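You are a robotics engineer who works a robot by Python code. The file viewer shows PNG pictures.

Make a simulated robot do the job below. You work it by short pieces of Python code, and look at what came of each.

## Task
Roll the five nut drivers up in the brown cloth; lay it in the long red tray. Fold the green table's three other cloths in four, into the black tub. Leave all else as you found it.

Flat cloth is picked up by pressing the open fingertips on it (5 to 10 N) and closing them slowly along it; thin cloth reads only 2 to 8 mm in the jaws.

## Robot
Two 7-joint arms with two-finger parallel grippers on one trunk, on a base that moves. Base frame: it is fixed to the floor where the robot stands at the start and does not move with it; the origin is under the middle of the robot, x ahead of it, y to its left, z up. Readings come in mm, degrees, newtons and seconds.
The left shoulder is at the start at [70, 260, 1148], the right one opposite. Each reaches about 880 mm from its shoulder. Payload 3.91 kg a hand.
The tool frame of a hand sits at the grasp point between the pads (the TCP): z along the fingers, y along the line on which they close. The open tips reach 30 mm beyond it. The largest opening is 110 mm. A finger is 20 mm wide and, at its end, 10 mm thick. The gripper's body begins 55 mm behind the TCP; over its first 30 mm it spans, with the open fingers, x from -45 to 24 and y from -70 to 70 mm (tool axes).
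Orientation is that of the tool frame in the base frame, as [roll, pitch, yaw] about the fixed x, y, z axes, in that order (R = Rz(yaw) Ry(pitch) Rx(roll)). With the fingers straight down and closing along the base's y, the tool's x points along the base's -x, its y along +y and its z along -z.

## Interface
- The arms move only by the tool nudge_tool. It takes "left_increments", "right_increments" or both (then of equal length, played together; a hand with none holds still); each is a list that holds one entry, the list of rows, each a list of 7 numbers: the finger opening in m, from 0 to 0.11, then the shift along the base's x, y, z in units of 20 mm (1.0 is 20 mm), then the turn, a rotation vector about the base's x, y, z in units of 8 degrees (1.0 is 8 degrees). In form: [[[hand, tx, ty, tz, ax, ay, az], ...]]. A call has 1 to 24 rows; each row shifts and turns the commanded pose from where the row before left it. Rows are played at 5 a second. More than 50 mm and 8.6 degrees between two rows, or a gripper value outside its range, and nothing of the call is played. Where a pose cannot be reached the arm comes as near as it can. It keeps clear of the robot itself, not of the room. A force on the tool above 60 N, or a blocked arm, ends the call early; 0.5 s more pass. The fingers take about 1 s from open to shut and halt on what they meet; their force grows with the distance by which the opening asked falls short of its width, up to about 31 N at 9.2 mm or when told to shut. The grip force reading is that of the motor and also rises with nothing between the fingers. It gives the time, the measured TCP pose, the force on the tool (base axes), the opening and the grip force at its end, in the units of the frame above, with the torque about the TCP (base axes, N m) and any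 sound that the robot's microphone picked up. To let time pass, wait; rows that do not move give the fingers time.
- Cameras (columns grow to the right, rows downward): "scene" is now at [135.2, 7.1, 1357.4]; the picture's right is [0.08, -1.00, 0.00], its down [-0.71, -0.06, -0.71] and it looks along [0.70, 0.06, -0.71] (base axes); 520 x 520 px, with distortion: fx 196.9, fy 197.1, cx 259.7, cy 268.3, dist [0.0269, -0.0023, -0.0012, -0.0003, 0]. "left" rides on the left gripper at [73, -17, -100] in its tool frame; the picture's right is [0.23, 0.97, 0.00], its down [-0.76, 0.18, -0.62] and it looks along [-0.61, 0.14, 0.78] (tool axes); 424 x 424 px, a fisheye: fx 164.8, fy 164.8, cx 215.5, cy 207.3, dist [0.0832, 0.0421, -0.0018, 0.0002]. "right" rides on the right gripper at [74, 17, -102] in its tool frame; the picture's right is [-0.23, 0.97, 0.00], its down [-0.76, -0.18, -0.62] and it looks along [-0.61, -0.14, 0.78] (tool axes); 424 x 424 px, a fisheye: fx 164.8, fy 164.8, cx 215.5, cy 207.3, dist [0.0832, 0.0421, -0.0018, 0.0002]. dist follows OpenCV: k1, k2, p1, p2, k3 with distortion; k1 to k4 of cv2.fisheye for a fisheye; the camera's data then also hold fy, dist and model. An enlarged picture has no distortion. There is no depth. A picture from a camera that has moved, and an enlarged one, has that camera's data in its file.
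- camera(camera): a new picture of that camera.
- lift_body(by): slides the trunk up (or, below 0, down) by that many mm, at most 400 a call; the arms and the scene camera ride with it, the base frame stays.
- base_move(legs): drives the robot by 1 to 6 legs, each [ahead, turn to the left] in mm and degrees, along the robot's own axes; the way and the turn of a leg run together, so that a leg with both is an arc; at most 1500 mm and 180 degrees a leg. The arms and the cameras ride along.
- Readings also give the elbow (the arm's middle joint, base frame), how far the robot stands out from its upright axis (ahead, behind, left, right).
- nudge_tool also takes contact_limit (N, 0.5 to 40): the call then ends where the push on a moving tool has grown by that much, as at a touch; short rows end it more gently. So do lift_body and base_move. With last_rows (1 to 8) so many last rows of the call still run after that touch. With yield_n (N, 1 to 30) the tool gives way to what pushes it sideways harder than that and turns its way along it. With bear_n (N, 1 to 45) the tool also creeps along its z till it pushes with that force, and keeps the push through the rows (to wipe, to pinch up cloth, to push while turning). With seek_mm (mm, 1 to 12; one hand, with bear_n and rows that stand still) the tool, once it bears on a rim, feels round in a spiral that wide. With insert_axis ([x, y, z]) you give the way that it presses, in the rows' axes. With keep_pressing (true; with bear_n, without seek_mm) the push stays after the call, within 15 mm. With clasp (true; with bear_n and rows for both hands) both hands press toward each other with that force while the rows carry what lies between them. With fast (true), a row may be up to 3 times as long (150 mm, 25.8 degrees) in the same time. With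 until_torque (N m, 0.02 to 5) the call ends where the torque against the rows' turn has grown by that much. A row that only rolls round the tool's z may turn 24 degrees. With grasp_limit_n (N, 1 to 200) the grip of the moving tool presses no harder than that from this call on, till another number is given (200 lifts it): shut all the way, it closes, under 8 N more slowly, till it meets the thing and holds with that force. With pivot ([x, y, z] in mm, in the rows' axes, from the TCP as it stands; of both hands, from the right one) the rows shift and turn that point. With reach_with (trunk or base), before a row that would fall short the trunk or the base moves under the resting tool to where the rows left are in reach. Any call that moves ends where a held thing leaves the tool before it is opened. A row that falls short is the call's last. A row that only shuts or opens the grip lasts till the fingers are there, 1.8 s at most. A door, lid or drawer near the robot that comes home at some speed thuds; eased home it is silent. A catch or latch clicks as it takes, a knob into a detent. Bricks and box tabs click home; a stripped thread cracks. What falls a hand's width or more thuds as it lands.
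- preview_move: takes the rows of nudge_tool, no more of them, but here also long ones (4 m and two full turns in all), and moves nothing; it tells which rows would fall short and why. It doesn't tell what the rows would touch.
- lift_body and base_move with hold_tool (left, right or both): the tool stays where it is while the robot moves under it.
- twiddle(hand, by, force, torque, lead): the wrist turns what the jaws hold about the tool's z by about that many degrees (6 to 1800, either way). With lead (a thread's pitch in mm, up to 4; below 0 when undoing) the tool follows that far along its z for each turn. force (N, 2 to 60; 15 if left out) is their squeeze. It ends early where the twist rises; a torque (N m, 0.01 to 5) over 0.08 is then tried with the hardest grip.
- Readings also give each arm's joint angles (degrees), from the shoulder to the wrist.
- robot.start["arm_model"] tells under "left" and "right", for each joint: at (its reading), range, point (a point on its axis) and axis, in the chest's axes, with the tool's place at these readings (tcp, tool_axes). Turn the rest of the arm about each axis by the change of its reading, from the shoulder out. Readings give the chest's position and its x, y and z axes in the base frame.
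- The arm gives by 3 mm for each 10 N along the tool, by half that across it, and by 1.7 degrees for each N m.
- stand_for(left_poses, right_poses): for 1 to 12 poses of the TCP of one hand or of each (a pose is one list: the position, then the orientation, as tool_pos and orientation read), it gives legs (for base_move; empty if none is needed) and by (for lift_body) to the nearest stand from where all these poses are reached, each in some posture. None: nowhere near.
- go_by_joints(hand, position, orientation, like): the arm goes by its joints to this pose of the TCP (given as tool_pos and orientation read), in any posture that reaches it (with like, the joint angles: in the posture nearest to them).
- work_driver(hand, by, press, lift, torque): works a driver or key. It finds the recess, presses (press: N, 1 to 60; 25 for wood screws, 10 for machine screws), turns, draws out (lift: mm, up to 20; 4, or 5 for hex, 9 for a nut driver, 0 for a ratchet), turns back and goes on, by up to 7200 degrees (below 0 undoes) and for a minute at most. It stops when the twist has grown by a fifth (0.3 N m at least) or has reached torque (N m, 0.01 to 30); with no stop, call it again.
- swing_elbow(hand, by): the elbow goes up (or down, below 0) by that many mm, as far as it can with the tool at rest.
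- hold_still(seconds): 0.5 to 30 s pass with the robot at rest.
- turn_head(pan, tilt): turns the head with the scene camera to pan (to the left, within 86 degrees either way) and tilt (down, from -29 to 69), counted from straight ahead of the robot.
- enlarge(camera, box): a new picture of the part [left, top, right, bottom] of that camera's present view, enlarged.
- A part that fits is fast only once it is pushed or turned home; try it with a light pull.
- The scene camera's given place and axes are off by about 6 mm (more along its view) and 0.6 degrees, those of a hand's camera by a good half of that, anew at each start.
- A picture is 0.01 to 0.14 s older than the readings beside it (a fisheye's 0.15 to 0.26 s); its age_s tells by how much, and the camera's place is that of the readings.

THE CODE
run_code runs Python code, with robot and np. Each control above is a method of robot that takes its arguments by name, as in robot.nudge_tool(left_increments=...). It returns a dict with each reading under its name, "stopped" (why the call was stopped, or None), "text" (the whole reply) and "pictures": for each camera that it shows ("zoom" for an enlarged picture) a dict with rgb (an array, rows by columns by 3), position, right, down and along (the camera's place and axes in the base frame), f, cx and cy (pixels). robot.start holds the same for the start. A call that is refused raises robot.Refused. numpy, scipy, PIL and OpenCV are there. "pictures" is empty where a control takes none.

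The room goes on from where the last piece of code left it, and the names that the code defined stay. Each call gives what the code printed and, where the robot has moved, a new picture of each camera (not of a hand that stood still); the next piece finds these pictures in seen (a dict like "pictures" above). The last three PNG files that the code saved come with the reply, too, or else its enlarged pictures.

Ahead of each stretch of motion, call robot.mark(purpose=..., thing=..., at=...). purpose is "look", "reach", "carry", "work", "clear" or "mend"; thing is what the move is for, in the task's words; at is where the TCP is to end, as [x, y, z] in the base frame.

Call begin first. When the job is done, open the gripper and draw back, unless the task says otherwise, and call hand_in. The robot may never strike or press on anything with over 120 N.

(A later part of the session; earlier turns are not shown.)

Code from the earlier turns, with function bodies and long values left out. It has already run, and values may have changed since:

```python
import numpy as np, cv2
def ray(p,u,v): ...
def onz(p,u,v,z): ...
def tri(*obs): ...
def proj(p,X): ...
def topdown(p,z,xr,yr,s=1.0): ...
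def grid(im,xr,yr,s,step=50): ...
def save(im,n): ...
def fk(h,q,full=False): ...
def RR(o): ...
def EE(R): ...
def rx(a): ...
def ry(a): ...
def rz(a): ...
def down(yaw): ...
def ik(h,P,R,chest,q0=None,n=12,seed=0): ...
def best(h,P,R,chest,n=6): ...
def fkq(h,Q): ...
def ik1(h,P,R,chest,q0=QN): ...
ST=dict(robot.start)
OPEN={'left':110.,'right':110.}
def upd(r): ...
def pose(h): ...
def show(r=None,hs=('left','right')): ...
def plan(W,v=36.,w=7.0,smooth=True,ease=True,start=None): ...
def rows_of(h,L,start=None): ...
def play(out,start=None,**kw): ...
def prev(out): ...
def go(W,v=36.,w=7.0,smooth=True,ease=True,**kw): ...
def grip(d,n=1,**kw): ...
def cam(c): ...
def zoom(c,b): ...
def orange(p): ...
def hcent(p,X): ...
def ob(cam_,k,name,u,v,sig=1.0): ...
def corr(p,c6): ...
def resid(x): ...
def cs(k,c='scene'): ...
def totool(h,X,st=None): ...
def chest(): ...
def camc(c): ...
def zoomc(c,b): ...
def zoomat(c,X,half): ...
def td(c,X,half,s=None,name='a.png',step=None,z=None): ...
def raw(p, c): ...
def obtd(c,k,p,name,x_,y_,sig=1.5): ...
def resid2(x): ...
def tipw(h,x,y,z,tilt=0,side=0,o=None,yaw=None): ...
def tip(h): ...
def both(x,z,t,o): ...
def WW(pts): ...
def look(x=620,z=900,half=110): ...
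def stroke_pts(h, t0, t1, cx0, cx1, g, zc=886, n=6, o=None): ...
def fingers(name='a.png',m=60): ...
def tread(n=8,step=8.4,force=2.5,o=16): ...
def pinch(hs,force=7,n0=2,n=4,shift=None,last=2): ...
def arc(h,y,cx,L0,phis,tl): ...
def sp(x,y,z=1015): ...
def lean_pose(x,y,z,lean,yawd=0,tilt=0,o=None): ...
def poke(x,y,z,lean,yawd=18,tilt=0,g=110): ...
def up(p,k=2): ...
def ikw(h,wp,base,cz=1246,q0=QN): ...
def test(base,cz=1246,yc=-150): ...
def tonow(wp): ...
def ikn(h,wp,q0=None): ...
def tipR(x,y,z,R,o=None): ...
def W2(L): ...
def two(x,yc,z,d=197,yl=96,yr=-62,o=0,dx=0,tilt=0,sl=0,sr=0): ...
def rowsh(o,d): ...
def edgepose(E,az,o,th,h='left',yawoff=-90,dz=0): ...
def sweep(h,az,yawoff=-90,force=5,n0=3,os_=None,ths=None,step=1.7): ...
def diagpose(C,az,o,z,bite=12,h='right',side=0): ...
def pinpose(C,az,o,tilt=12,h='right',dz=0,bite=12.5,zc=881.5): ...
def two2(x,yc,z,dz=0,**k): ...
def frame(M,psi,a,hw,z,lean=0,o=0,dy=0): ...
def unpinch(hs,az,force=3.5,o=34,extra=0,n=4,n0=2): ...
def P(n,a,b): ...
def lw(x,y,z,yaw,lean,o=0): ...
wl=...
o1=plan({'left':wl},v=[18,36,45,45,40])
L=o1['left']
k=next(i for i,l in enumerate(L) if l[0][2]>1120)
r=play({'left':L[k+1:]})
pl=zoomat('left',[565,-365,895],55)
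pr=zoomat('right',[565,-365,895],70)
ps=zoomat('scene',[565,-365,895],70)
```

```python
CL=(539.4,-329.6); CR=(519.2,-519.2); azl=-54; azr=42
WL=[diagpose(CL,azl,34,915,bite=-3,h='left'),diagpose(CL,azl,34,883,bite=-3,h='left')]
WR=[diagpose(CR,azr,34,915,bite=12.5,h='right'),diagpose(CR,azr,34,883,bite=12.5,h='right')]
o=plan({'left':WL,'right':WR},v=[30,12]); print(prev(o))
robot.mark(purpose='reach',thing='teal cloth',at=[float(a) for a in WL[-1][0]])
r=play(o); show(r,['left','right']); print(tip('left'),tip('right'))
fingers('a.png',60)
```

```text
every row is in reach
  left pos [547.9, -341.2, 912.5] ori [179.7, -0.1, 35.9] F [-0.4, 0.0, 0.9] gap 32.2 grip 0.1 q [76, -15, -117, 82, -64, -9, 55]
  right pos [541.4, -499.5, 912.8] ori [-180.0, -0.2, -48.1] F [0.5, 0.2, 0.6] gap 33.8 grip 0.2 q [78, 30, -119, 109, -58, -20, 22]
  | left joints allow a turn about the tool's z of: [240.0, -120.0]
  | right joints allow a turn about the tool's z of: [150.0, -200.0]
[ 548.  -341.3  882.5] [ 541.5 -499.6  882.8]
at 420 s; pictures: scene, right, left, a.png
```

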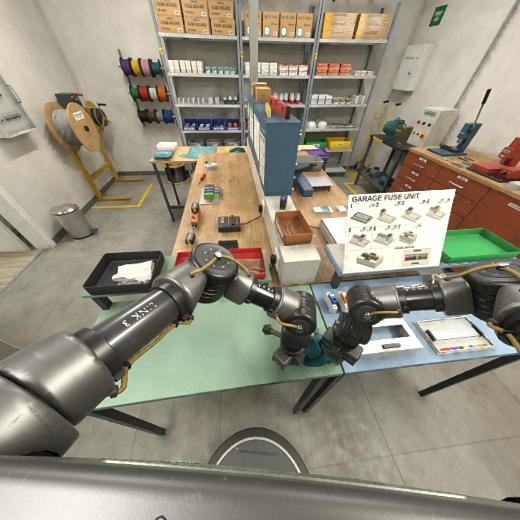

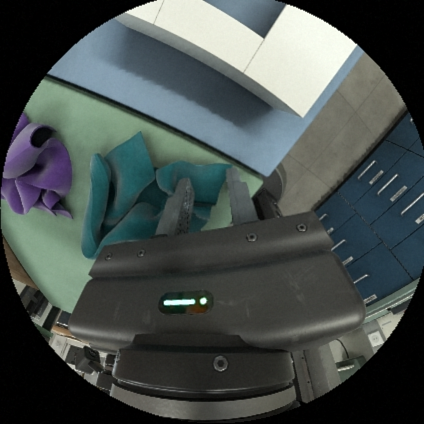

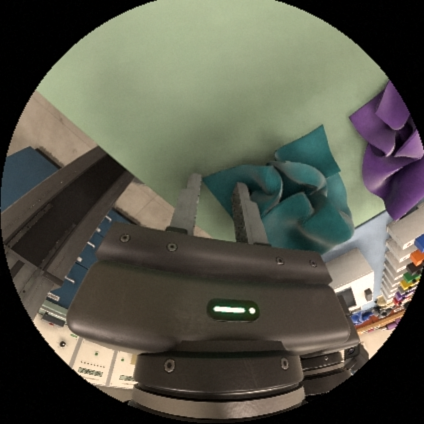

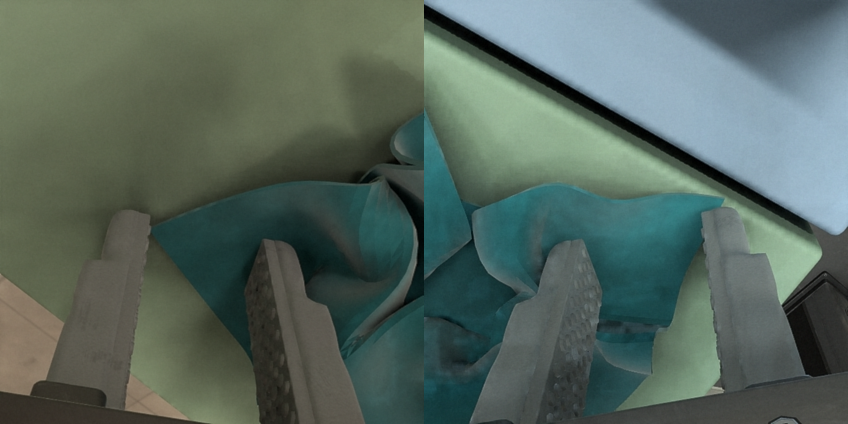

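```python
zl=zoomc('left',[180,145,260,225]); zr=zoomc('right',[170,140,250,220]); zs=zoomat('scene',[545,-420,885],110)
save(np.hstack([up(zl,2),up(zr,2)]),'a.png'); save(up(zs,2),'b.png')
def mk(p,h,im,k=2):
    P,R=pose(h); T=tip(h); g=ST[h+'_finger_gap']
    for sg in(-1,1):
        pts=np.array([T+R[:,1]*sg*(g/2+a)+R[:,0]*b for a,b in[(0,-10),(0,10),(10,10),(10,-10)]]); uv=proj(p,pts)*k
        cv2.polylines(im,[uv.astype(np.int32)],True,(255,255,0),1)
    return im
save(np.hstack([mk(zl,'left',up(zl,2)),mk(zr,'right',up(zr,2))]),'a.png')
```

```text
at 420 s; pictures: b.png, a.png
```

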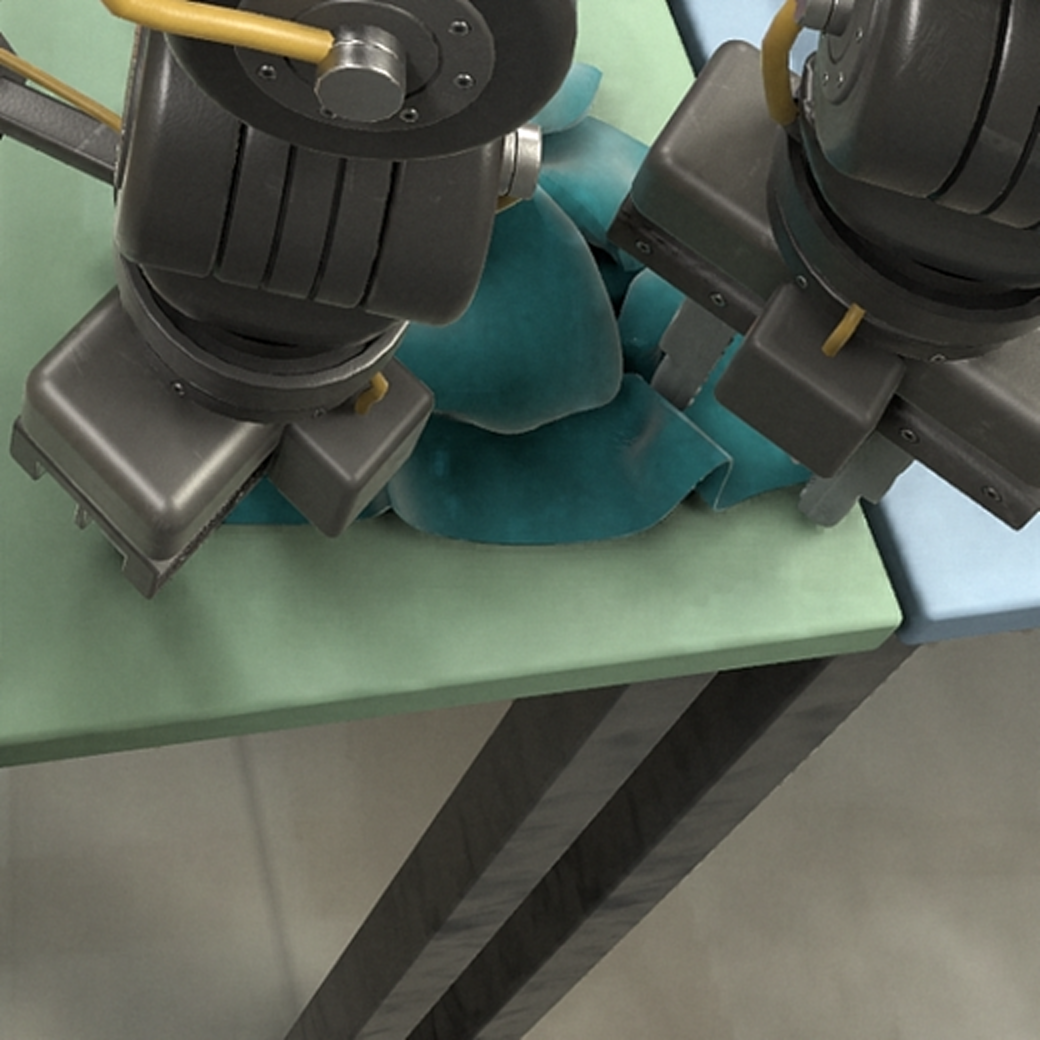

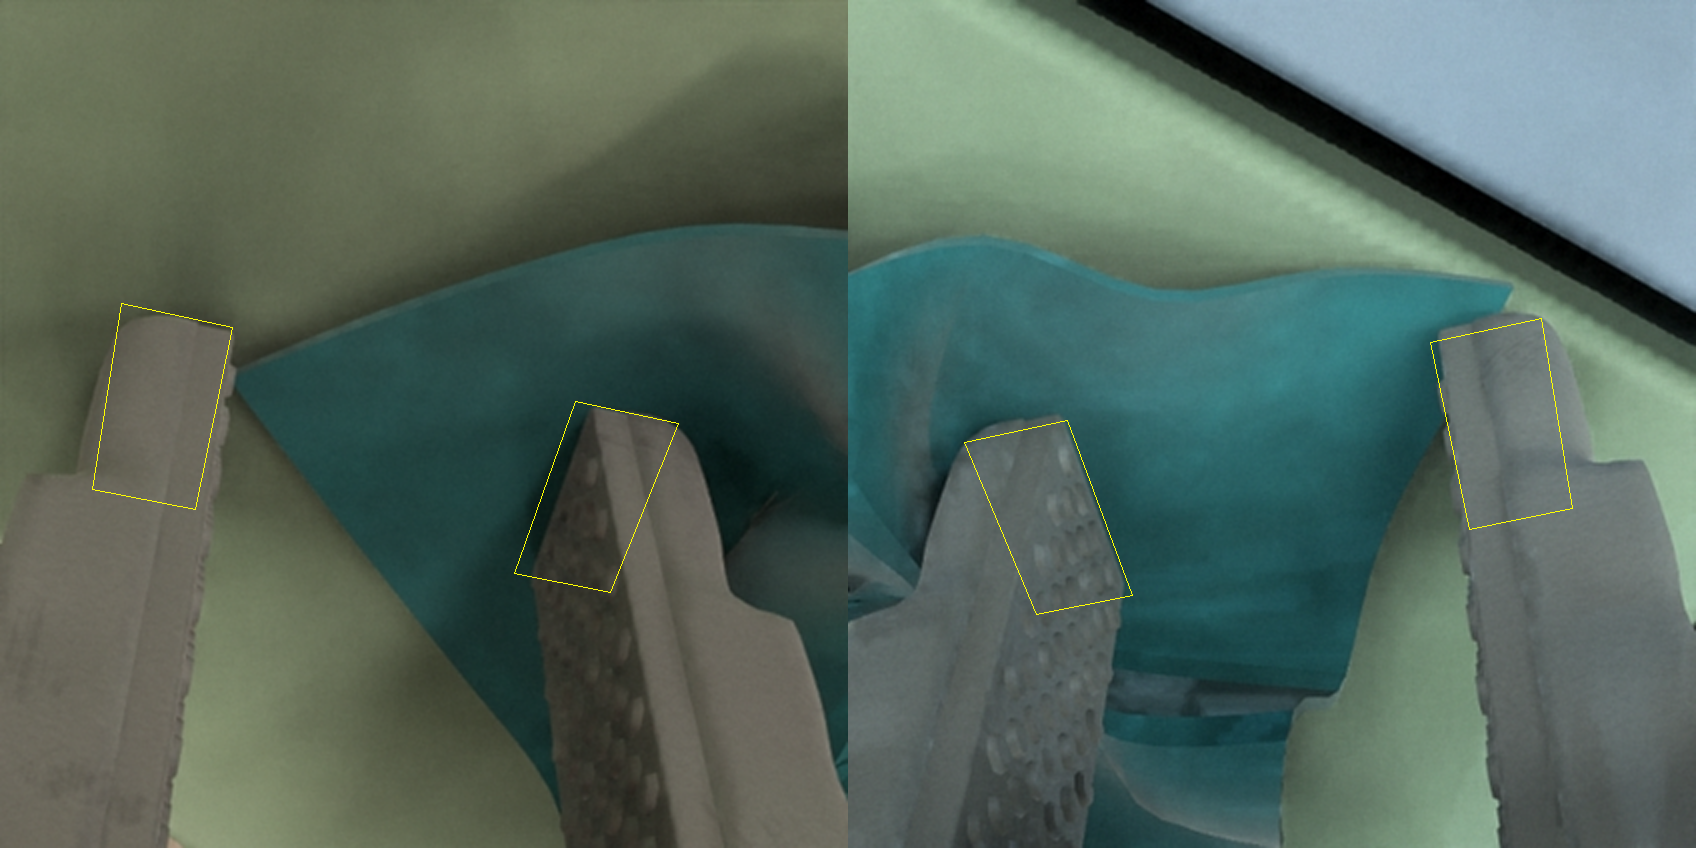

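```python
print(proj(zl,np.array([[539.4,-329.6,892.4]]))*2)
P,R=pose('left'); T=tip('left')
for z in (882,885,888,892): 
    X=onz(zl,237/2,375/2,z); print(z,X.round(1),(R.T@(X-T)).round(1))
P,R=pose('right'); T=tip('right')
for z in (882,885,888): 
    X=onz(zr,(1513-848)/2,284/2,z); print(z,X.round(1),(R.T@(X-T)).round(1))
z2=zoomat('right',[545,-345,888],40); z3=zoomat('left',[535,-510,885],50)
save(np.hstack([up(z2,2),up(z3,2)]),'a.png')
```

```text
[[221.7 484.4]]
882 [ 543.5 -326.3  882. ] [  5.2 -14.8   0.4]
885 [ 544.8 -325.2  885. ] [  6.8 -14.9  -2.6]
888 [ 546.1 -324.1  888. ] [  8.5 -15.   -5.6]
892 [ 547.8 -322.7  892. ] [ 10.7 -15.1  -9.6]
882 [ 531.8 -526.2  882. ] [13.4 24.9  0.8]
885 [ 532.8 -527.2  885. ] [14.8 24.9 -2.1]
888 [ 533.8 -528.1  888. ] [16.1 24.8 -5.1]
at 420 s; pictures: a.png
```

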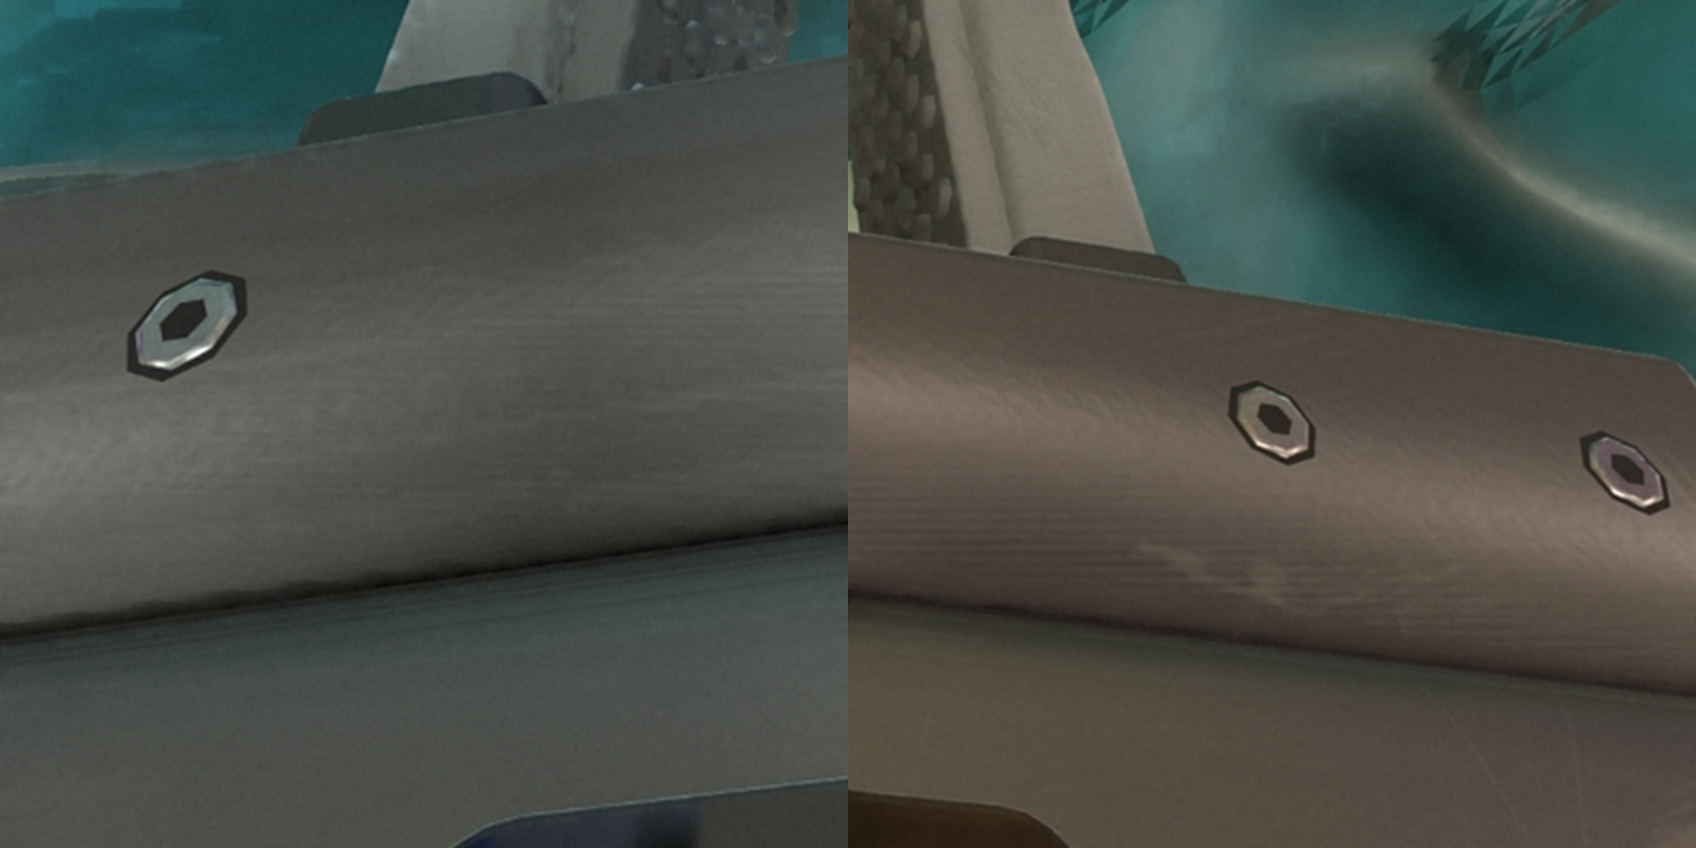

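```python
def sweepL(h,az,yawoff,step,n0=3,n=6,last=2):
    p,R=pose(h); o0=ST[h+'_finger_gap']; T=tip(h)
    u=rz(az)@np.array([1.,0,0]); c=R[:,1]*np.sign(R[:,1]@u); th0=np.degrees(np.arcsin(c[2])); E=T+o0/2*c
    L=[]
    for o in [o0]*n0+[o0*(1-(i+1)/n) for i in range(n)]:
        th=max(th0,np.degrees(np.arcsin(step/max(o,19)))); P,Rk,_=edgepose(E,az,max(o,3),th,yawoff=yawoff); L.append((P,Rk,OPEN[h] if o==o0 else o))
    return L+[L[-1]]*last
def pinchL(h,az,sh=10,n0=3,n=6,last=2):
    p,R=pose(h); u=rz(az)@np.array([1.,0,0]); o=OPEN[h]
    L=[(p,R,o)]*n0+[(p+u*sh*(i+1)/n,R,o*(1-(i+1)/n)) for i in range(n)]
    return L+[L[-1]]*last
o={'left':sweepL('left',azl,90,1.1),'right':pinchL('right',azr,10)}
print(np.array(rows_of('left',o['left'])).round(3))
robot.mark(purpose='reach',thing='teal cloth',at=[float(a) for a in o['left'][-1][0]])
r=play(o,bear_n=7); show(r,['left','right']); print(tip('left'),tip('right'))
fingers('a.png',50)
```

```text
[[ 0.  -0.   0.  -0.  -0.2 -0.1  0. ]
 [ 0.   0.   0.   0.   0.   0.   0. ]
 [ 0.   0.   0.   0.   0.   0.   0. ]
 [ 0.   0.1 -0.1 -0.  -0.  -0.  -0. ]
 [ 0.   0.1 -0.1 -0.  -0.1 -0.   0. ]
 [ 0.   0.1 -0.1  0.  -0.  -0.  -0. ]
 [ 0.   0.1 -0.1  0.   0.   0.   0. ]
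 [ 0.   0.1 -0.1  0.   0.   0.   0. ]
 [ 0.   0.  -0.   0.   0.   0.   0. ]
 [ 0.   0.   0.   0.   0.   0.   0. ]
 [ 0.   0.   0.   0.   0.   0.   0. ]]
  left pos [555.3, -351.1, 911.7] ori [176.8, 0.3, 36.2] F [-0.8, 1.1, 8.4] gap 0.0 grip 2.2 q [76, -14, -117, 81, -62, -11, 54]
  right pos [547.9, -492.4, 911.6] ori [180.0, -0.3, -47.8] F [-0.4, -1.0, 7.8] gap 0.0 grip 15.9 q [78, 29, -119, 107, -59, -19, 21]
  | left joints allow a turn about the tool's z of: [240.0, -130.0]
  | right joints allow a turn about the tool's z of: [150.0, -200.0]
[ 556.2 -352.5  881.7] [ 548.  -492.5  881.6]
at 422 s; pictures: scene, right, left, a.png
```

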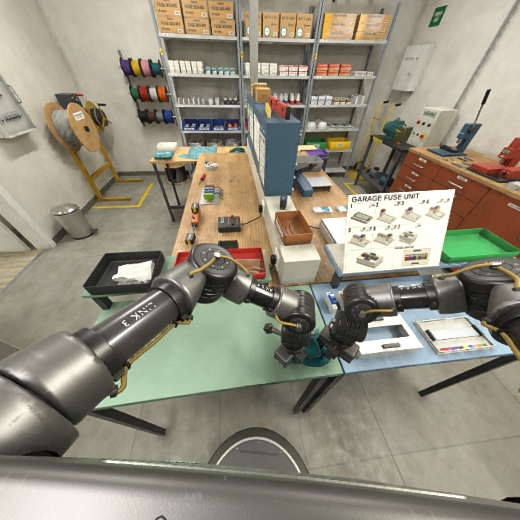

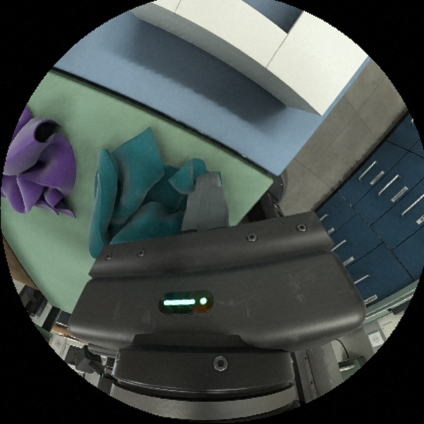

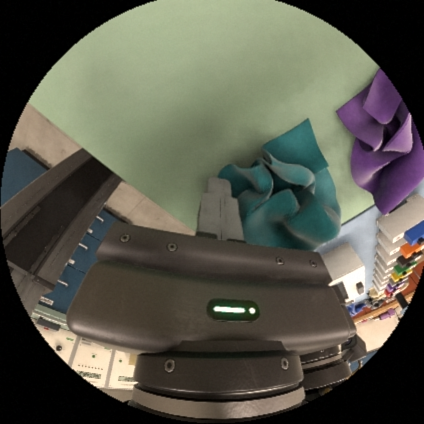

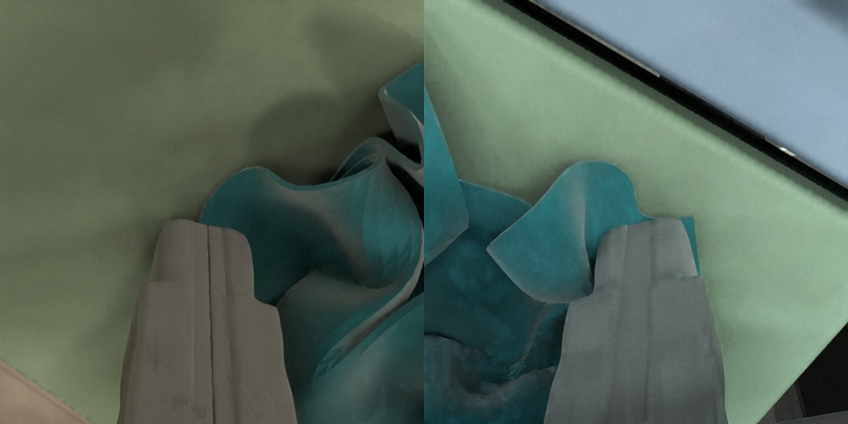

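```python
np.set_printoptions(precision=3,suppress=True)
print(np.array(rows_of('left',o['left']))[:,0],np.array(rows_of('right',o['right']))[:,0])
np.set_printoptions(precision=1,suppress=True)
zl=zoomc('left',[185,145,255,215]); zr=zoomc('right',[165,140,235,210]); zs=zoomat('scene',[560,-420,885],110)
save(np.hstack([up(zl,2),up(zr,2)]),'a.png'); save(up(zs,2),'b.png')
print(r['text'])
```

```text
[0.034 0.034 0.034 0.027 0.021 0.016 0.011 0.005 0.    0.    0.   ] [0.034 0.034 0.034 0.028 0.023 0.017 0.011 0.006 0.    0.    0.   ]
clock: 422.0
left_tool_pos: [555.3, -351.1, 911.7]
left_orientation: [176.8, 0.3, 36.2]
left_force: [-0.8, 1.1, 8.4]
left_mean force: [-0.84, 0.44, 6.11]
left_moment: [0.02, -0.12, 0.01]
left_finger_gap: 0.0
left_grip_force: 2.2
left_joint angles: [76.5, -14.7, -117.7, 81.3, -62.0, -11.7, 54.2]
left_elbow: [616.0, -141.0, 1282.0]
right_tool_pos: [547.9, -492.4, 911.6]
right_orientation: [180.0, -0.3, -47.8]
right_force: [-0.4, -1.0, 7.8]
right_mean force: [-0.76, -0.66, 6.77]
right_moment: [-0.1, 0.02, 0.0]
right_finger_gap: 0.0
right_grip_force: 15.9
right_joint angles: [78.6, 29.3, -119.2, 107.4, -59.2, -19.6, 21.9]
right_elbow: [493.0, -686.0, 1297.0]
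left joints allow a turn about the tool's z of: [240.0, -130.0]
right joints allow a turn about the tool's z of: [150.0, -200.0]
trunk travel left (down, up): [-890.0, 50.0]
robot x, y, heading: [178.1, -193.9, -11.4]
stands out: [500.0, 280.0, 330.0, 500.0]
chest position: [179.9, -193.4, 1379.9]
chest axes: [[0.9804, -0.1971, 0.0008], [0.1971, 0.9804, -0.0001], [-0.0008, 0.0003, 1.0]]
head pan, tilt: [4.7, 45.1]
at 422 s; pictures: a.png, b.png
```

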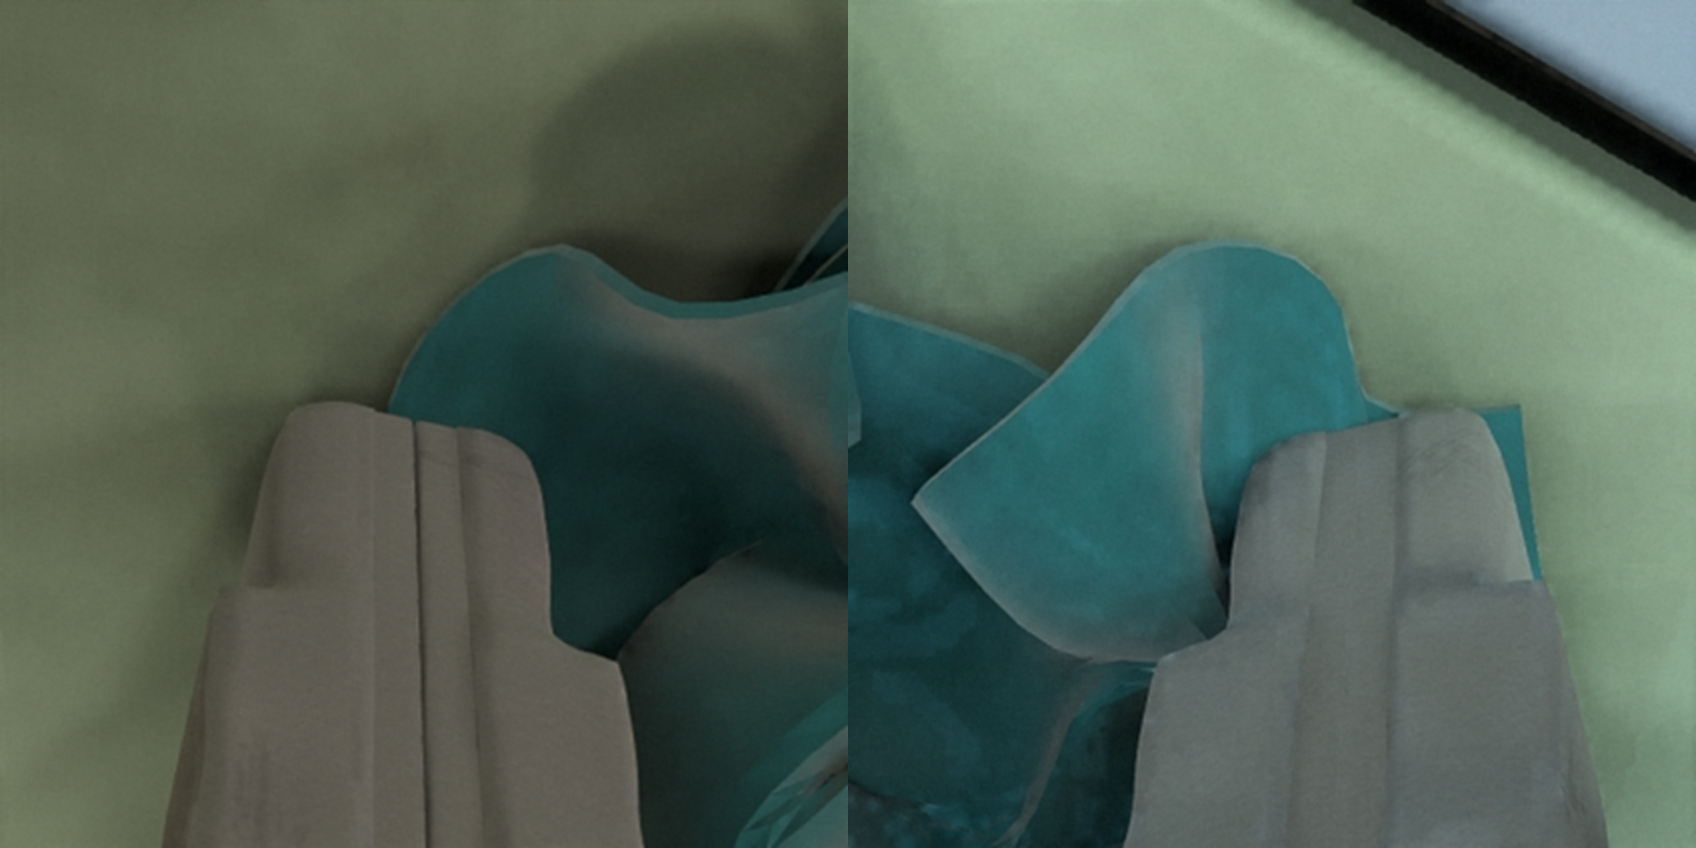

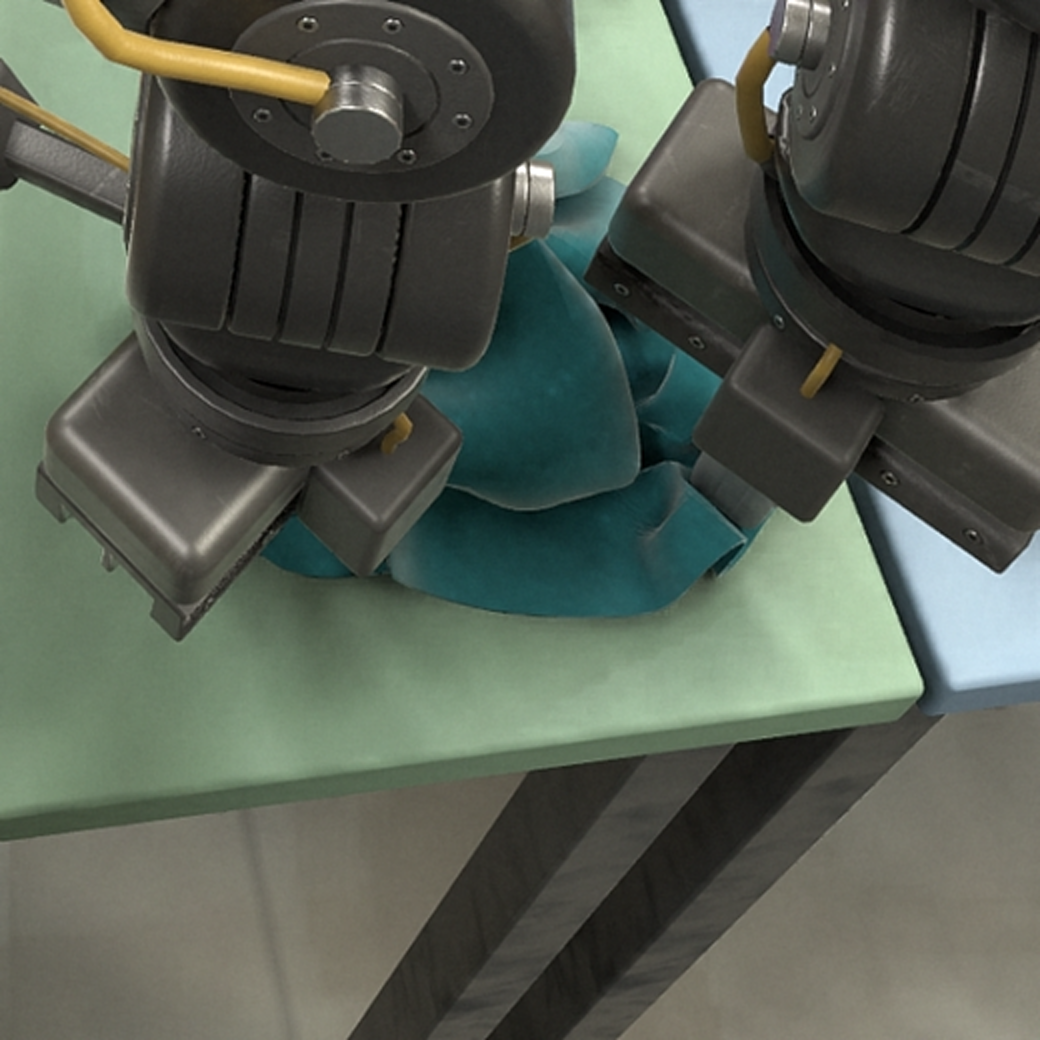

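```python
print([onz(zr,(u-848)/2,v/2,882).round(1) for u,v in[(1521,405),(1370,408),(1538,580)]])
def tiltR(az,th,h): 
    # th>0: inner finger higher
    return rz(az)@ry(-th)@down(-90 if h=='right' else 90)
Tl=tip('left'); Tr=tip('right')
Rl=tiltR(azl,-2.0,'left'); Rr=pose('right')[1]
def lin(T0,T1,R,n,n0=2,o=0):
    s=np.r_[np.zeros(n0),(1-np.cos(np.pi*(np.arange(n)+1)/n))/2]
    return [tipR(*(np.array(T0)+(np.array(T1)-np.array(T0))*a),R,o) for a in s]
o={'left':lin(Tl,[528,-258,Tl[2]],Rl,8),'right':lin(Tr,[524,-478,Tr[2]],Rr,8)}
print(prev(o))
robot.mark(purpose='mend',thing='teal cloth',at=[528,-258,912])
r=play(o,bear_n=4); show(r,['left','right']); print(tip('left'),tip('right'),ST['left_moment'],ST['right_moment'])
fingers('a.png',60)
td('scene',[590,-380,882],170,name='b.png')
```

```text
[array([ 545.2, -508.3,  882. ]), array([ 555.4, -502.3,  882. ]), array([ 535.9, -495.3,  882. ])]
every row is in reach
  left pos [528.8, -260.0, 912.2] ori [-178.2, -0.3, 35.7] F [-0.7, -2.2, 3.2] gap 0.0 grip 0.5 q [76, -5, -118, 98, -66, -16, 61]
  right pos [524.8, -477.8, 911.7] ori [-179.9, -0.3, -47.9] F [1.0, 0.6, 5.2] gap 0.0 grip 15.5 q [77, 28, -119, 112, -60, -23, 26]
  | left joints allow a turn about the tool's z of: [240.0, -110.0]
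  | right joints allow a turn about the tool's z of: [150.0, -200.0]
[ 528.4 -259.1  882.2] [ 524.9 -477.9  881.7] [-0.1, -0.09, 0.01] [-0.01, 0.02, -0.01]
at 424 s; pictures: scene, right, left, a.png, b.png
```

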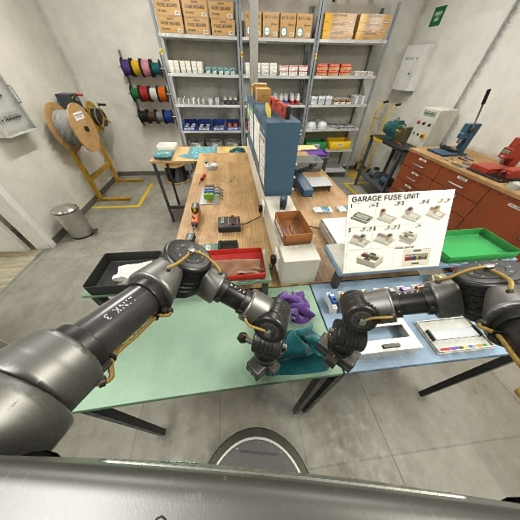

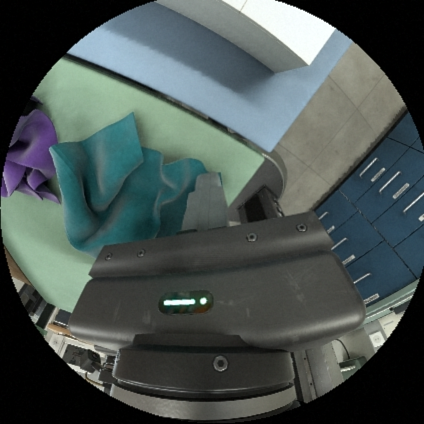

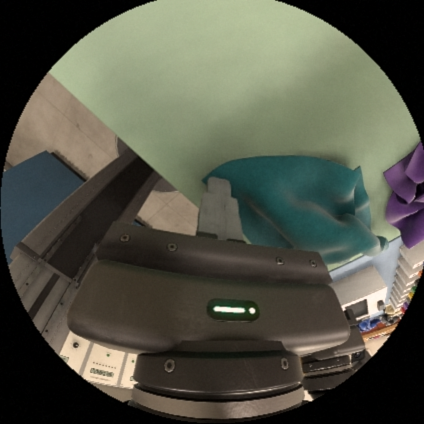

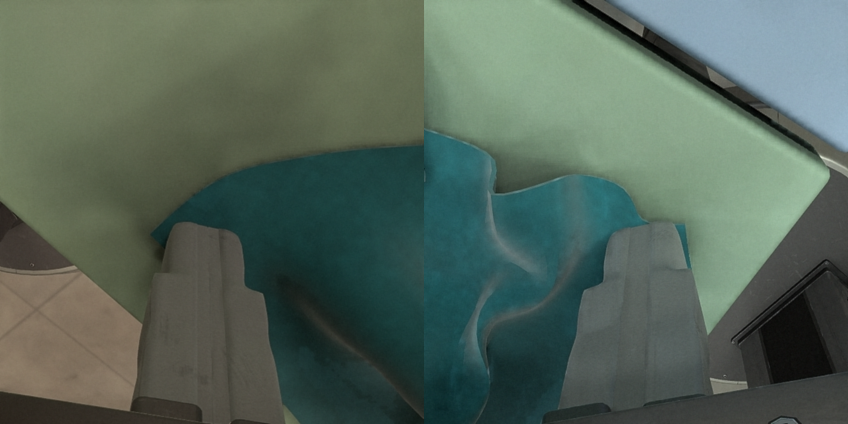

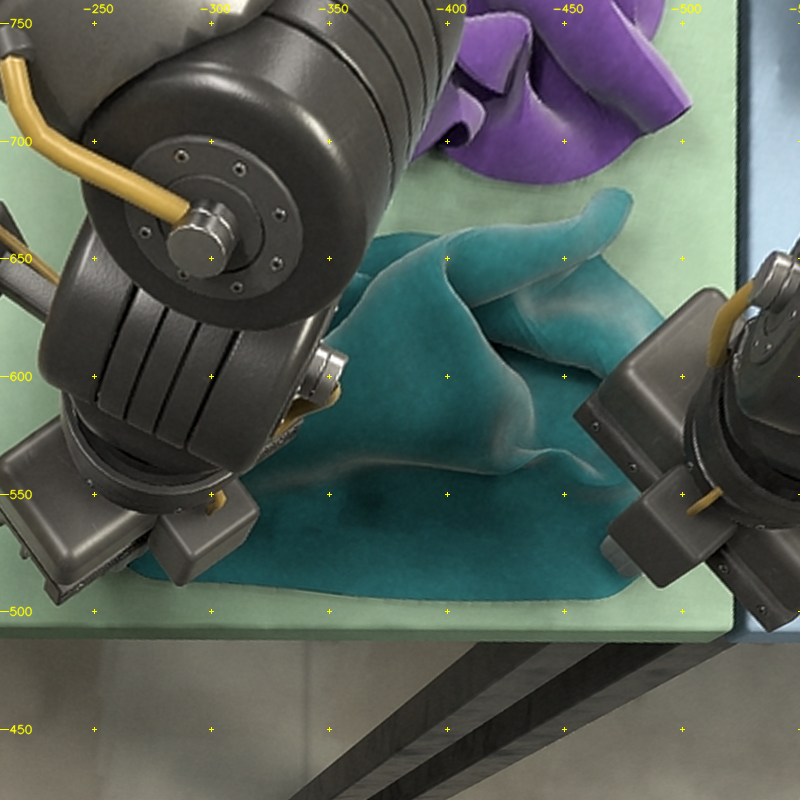

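```python
zl=zoomc('left',[160,118,280,238]); zr=zoomc('right',[147,114,267,234])
CL=onz(zl,150,235,882)[:2]; print(CL,[onz(zl,u,v,882).round(1) for u,v in[(215,182),(300,153),(423,145)]])
CR=onz(zr,686-424,224,882)[:2]; print(CR)
azl=-50; azr=50
CR2=(518,-492)
WL=[tipR(*(tip('left')+[0,0,9]),tiltR(azl,0,'left'),4),diagpose(CL,azl,34,903,bite=13,h='left')]
WR=[tipR(*(tip('right')+[0,0,9]),pose('right')[1],4),diagpose(CR2,azr,34,903,bite=13,h='right')]
robot.mark(purpose='mend',thing='teal cloth',at=[float(a) for a in WL[-1][0]])
r=go({'left':WL,'right':WR},v=[8,12]); show(r,['left','right']); print(tip('left'),tip('right'),ST['left_moment'],ST['right_moment'])
td('left',[535,-275,882],55,name='a.png',step=10)
td('right',[535,-470,882],55,name='b.png',step=10)
```

```text
[ 522.1 -245.5] [array([ 547.2, -245.2,  882. ]), array([ 569.3, -253.4,  882. ]), array([ 594.6, -272. ,  882. ])]
[ 521.1 -492.7]
  left pos [541.3, -268.0, 932.3] ori [-179.8, 0.1, 40.0] F [-0.7, 0.2, 0.7] gap 34.1 grip 0.2 q [78, -4, -115, 99, -67, -15, 65]
  right pos [537.1, -469.2, 931.3] ori [179.8, 0.1, -40.1] F [0.3, 0.1, 0.0] gap 34.1 grip 0.2 q [80, 27, -118, 112, -62, -19, 21]
  | left joints allow a turn about the tool's z of: [250.0, -110.0]
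  | right joints allow a turn about the tool's z of: [150.0, -200.0]
[ 541.2 -268.   902.3] [ 537.  -469.2  901.3] [-0.05, -0.1, 0.0] [-0.03, 0.03, 0.0]
at 426 s; pictures: scene, right, left, a.png, b.png
```

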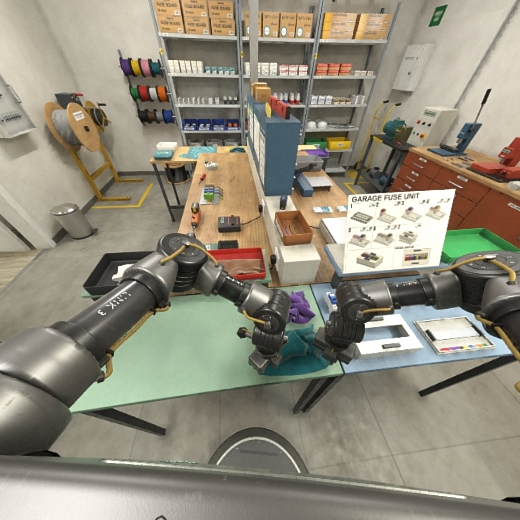

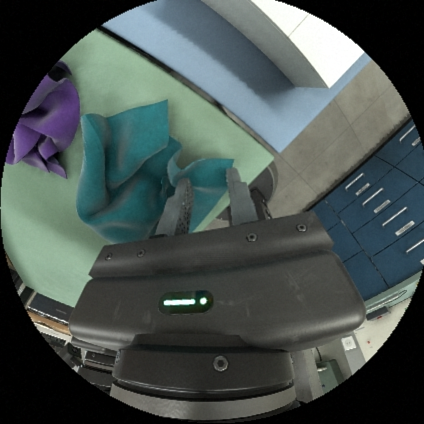

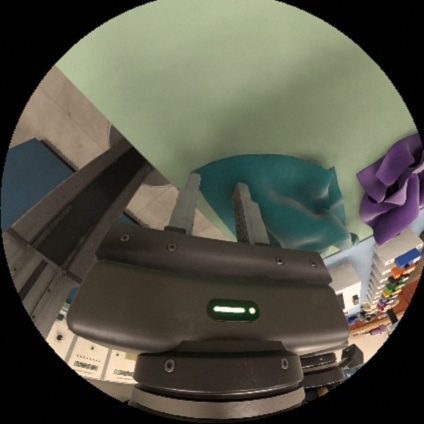

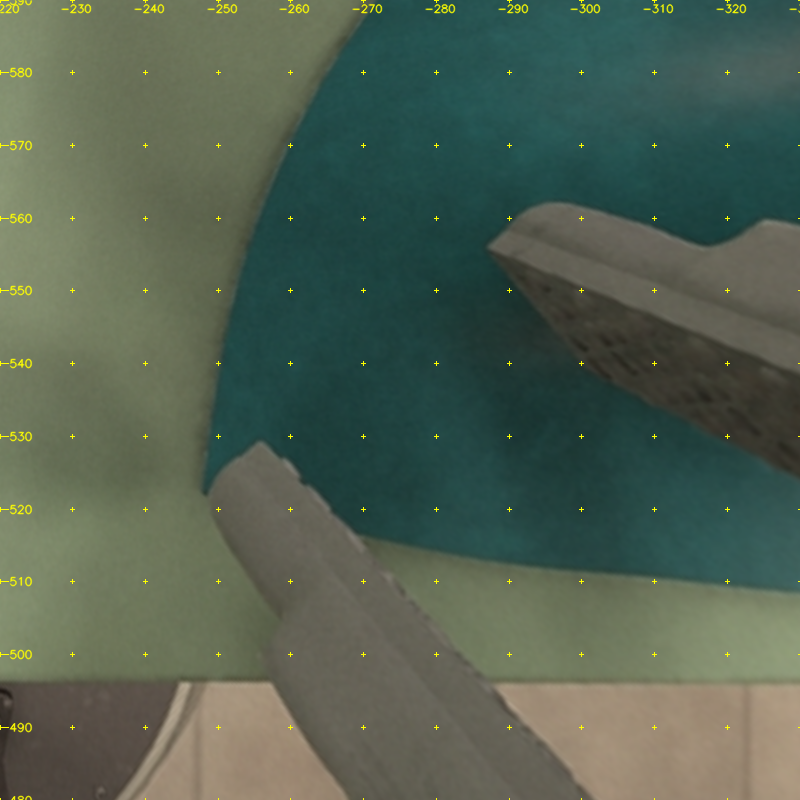

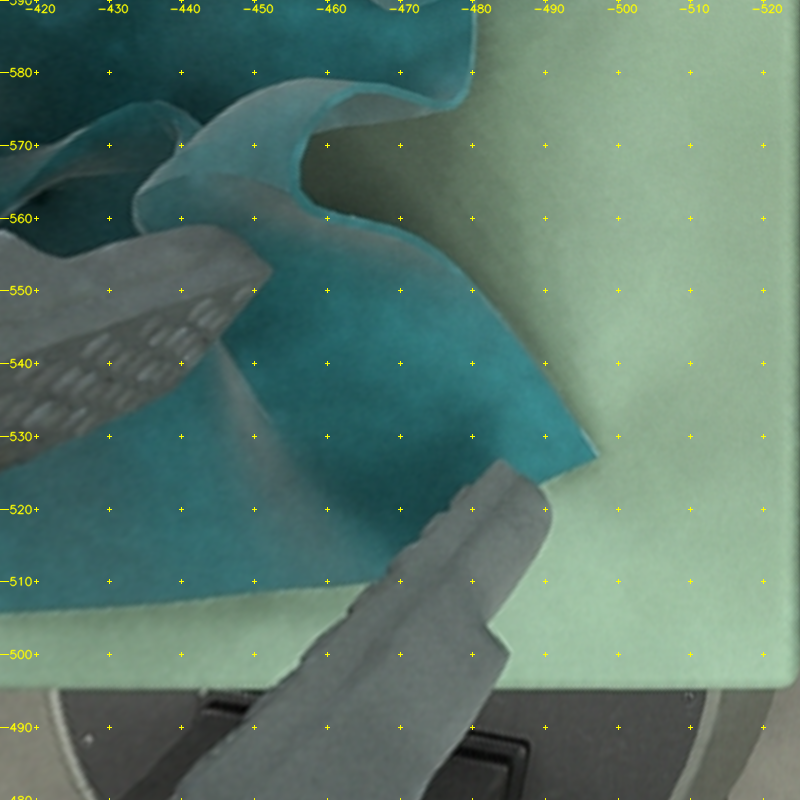

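```python
CL=(522,-247.7); CR=(527,-497); azl=-54; azr=72
WL=[diagpose(CL,azl,34,896,bite=13,h='left'),diagpose(CL,azl,34,883.5,bite=13,h='left')]
WR=[diagpose(CR,azr,34,896,bite=13,h='right'),diagpose(CR,azr,34,883.5,bite=13,h='right')]
robot.mark(purpose='reach',thing='teal cloth',at=[float(a) for a in WL[-1][0]])
r=go({'left':WL,'right':WR},v=[12,8]); show(r,['left','right'])
Z={h:(np.array(ST[h+'_force']),np.array(ST[h+'_moment'])) for h in('left','right')}
def share(h,az):
    F=np.array(ST[h+'_force'])-Z[h][0]; M=np.array(ST[h+'_moment'])-Z[h][1]
    Mt=M-np.cross([0,0,-0.03],F)   # about the tip
    u=rz(az)@np.array([1.,0,0]); w=np.cross(u,[0,0,1.])
    return round(float(Mt@w/F[2]*1000),1),F.round(1)   # place of the load along u (mm), + = inner finger
r=grip({'left':34,'right':34},n=3,bear_n=7,keep_pressing=True); show(r,['left','right'])
print(share('left',azl),share('right',azr),tip('left'),tip('right'))
zl=zoomc('left',[180,145,260,225]); zr=zoomc('right',[170,140,250,220])
save(np.hstack([mk(zl,'left',up(zl,2)),mk(zr,'right',up(zr,2))]),'a.png')
```

```text
left pos [539.7, -272.0, 913.3] ori [179.9, -0.2, 36.3] F [-0.6, 0.0, 0.7] gap 34.1 grip 0.0 q [76, -5, -117, 96, -66, -16, 59]
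  right pos [536.3, -469.2, 913.4] ori [180.0, 0.3, -18.1] F [0.5, 0.3, 0.3] gap 34.1 grip 0.1 q [78, 26, -120, 110, -59, -20, -2]
  | left joints allow a turn about the tool's z of: [240.0, -120.0]
  | right joints allow a turn about the tool's z of: [180.0, -170.0]
  left pos [539.7, -272.2, 911.7] ori [179.9, -0.3, 36.3] F [0.6, 0.6, 9.5] gap 34.1 grip 0.0 q [76, -5, -117, 96, -65, -16, 59]
  right pos [536.2, -468.5, 911.9] ori [-179.8, 0.0, -18.2] F [0.2, -1.3, 8.1] gap 34.1 grip 0.1 q [78, 26, -120, 109, -59, -21, -2]
  | left joints allow a turn about the tool's z of: [240.0, -120.0]
  | right joints allow a turn about the tool's z of: [180.0, -170.0]
(-14.2, array([1.2, 0.6, 8.8])) (22.3, array([-0.3, -1.6,  7.8])) [ 539.9 -272.1  881.7] [ 536.2 -468.4  881.9]
at 428 s; pictures: scene, right, left, a.png
```

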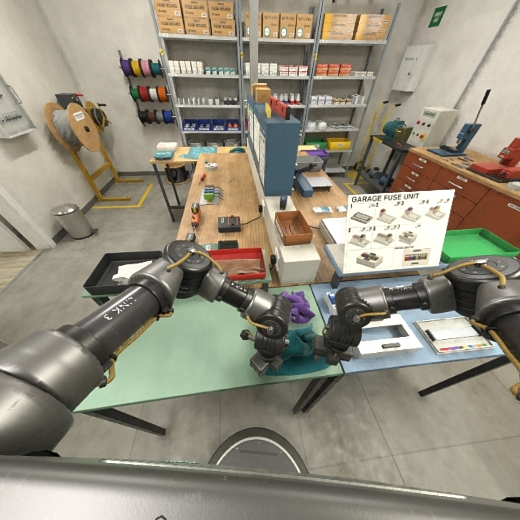

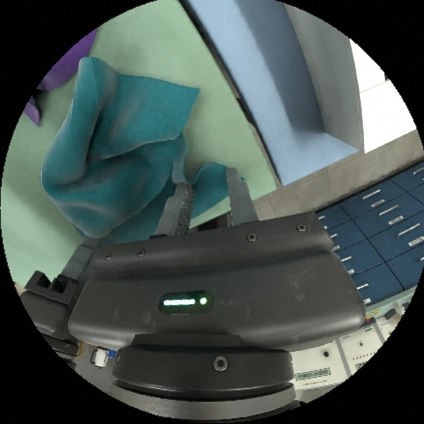

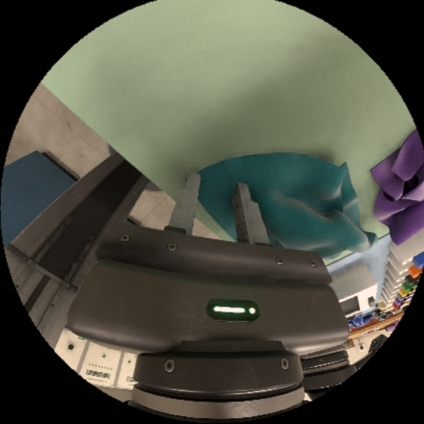

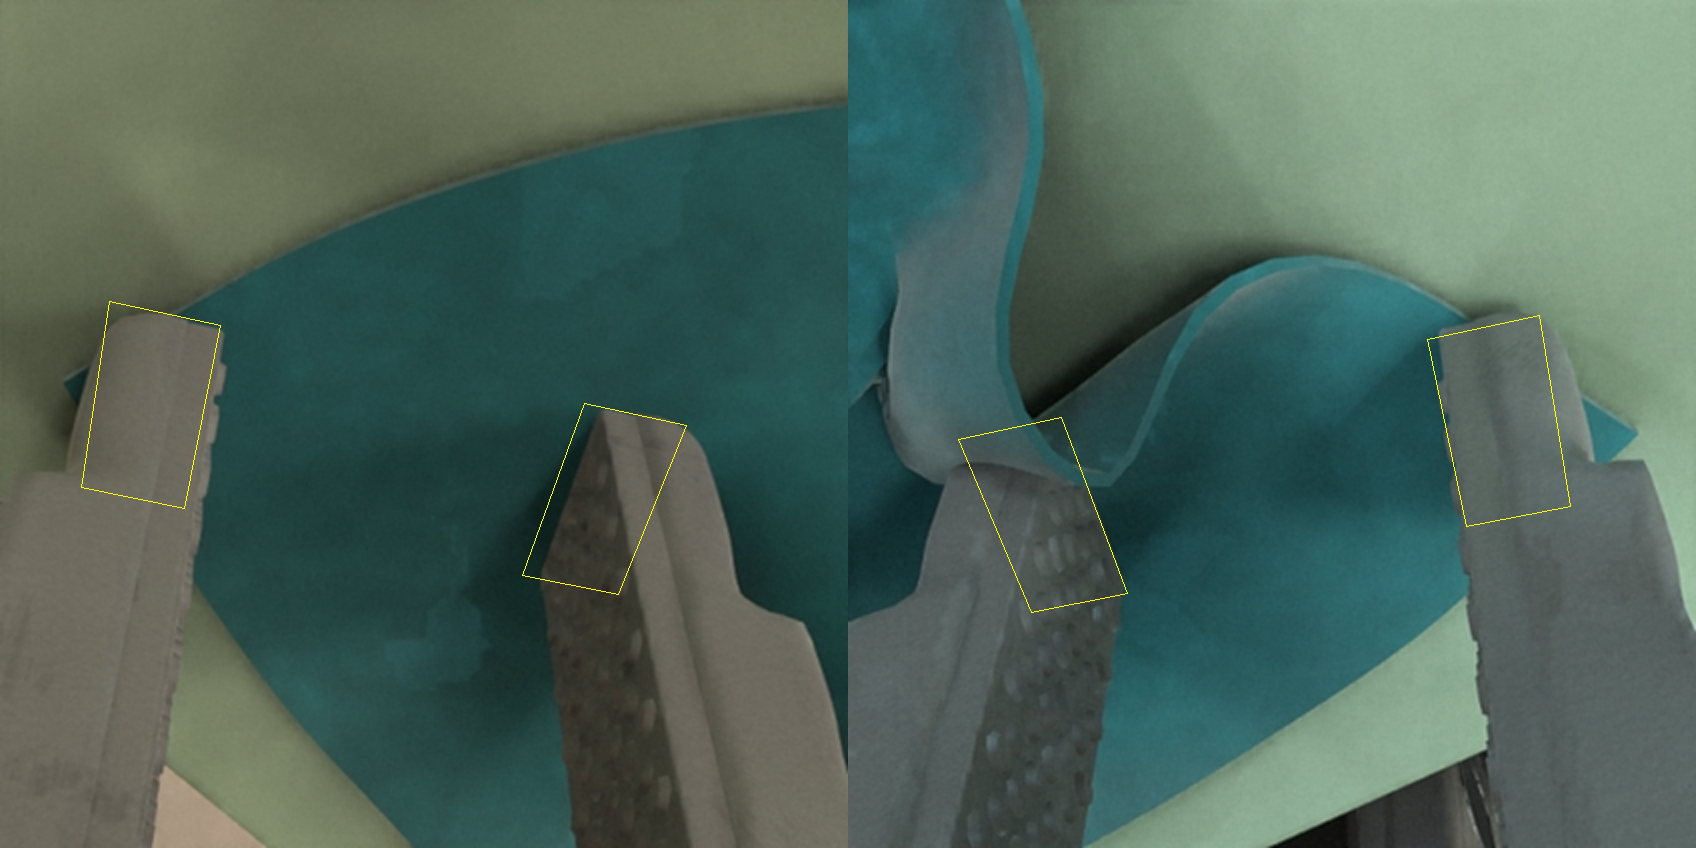

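```python
zs=zoomat('scene',[555,-455,890],60); z3=zoomat('left',[550,-455,892],50)
save(up(zs,2),'a.png'); save(up(z3,2),'b.png')
P,R=pose('right'); T=tip('right')
for z in (890,895,900,905,910):
    X=onz(zr,(1105-848)/2,484/2,z); print(z,X.round(1),(R.T@(X-T)).round(1))
for h in('left','right'):
    R=pose(h)[1]; u=rz(azl if h=='left' else azr)@np.array([1.,0,0]); c=R[:,1]*np.sign(R[:,1]@u); print(h,np.degrees(np.arcsin(c[2])))
```

```text
890 [ 546.8 -458.1  890. ] [  6.8 -13.1  -8.1]
895 [ 548.9 -460.3  895. ] [  9.5 -11.7 -13.1]
900 [ 551.1 -462.5  900. ] [ 12.2 -10.3 -18.1]
905 [ 553.2 -464.6  905. ] [ 14.9  -8.9 -23.1]
910 [ 555.3 -466.8  910. ] [ 17.7  -7.5 -28.1]
left 0.09999862922335162
right 0.1999999999999946
at 428 s; pictures: a.png, b.png
```

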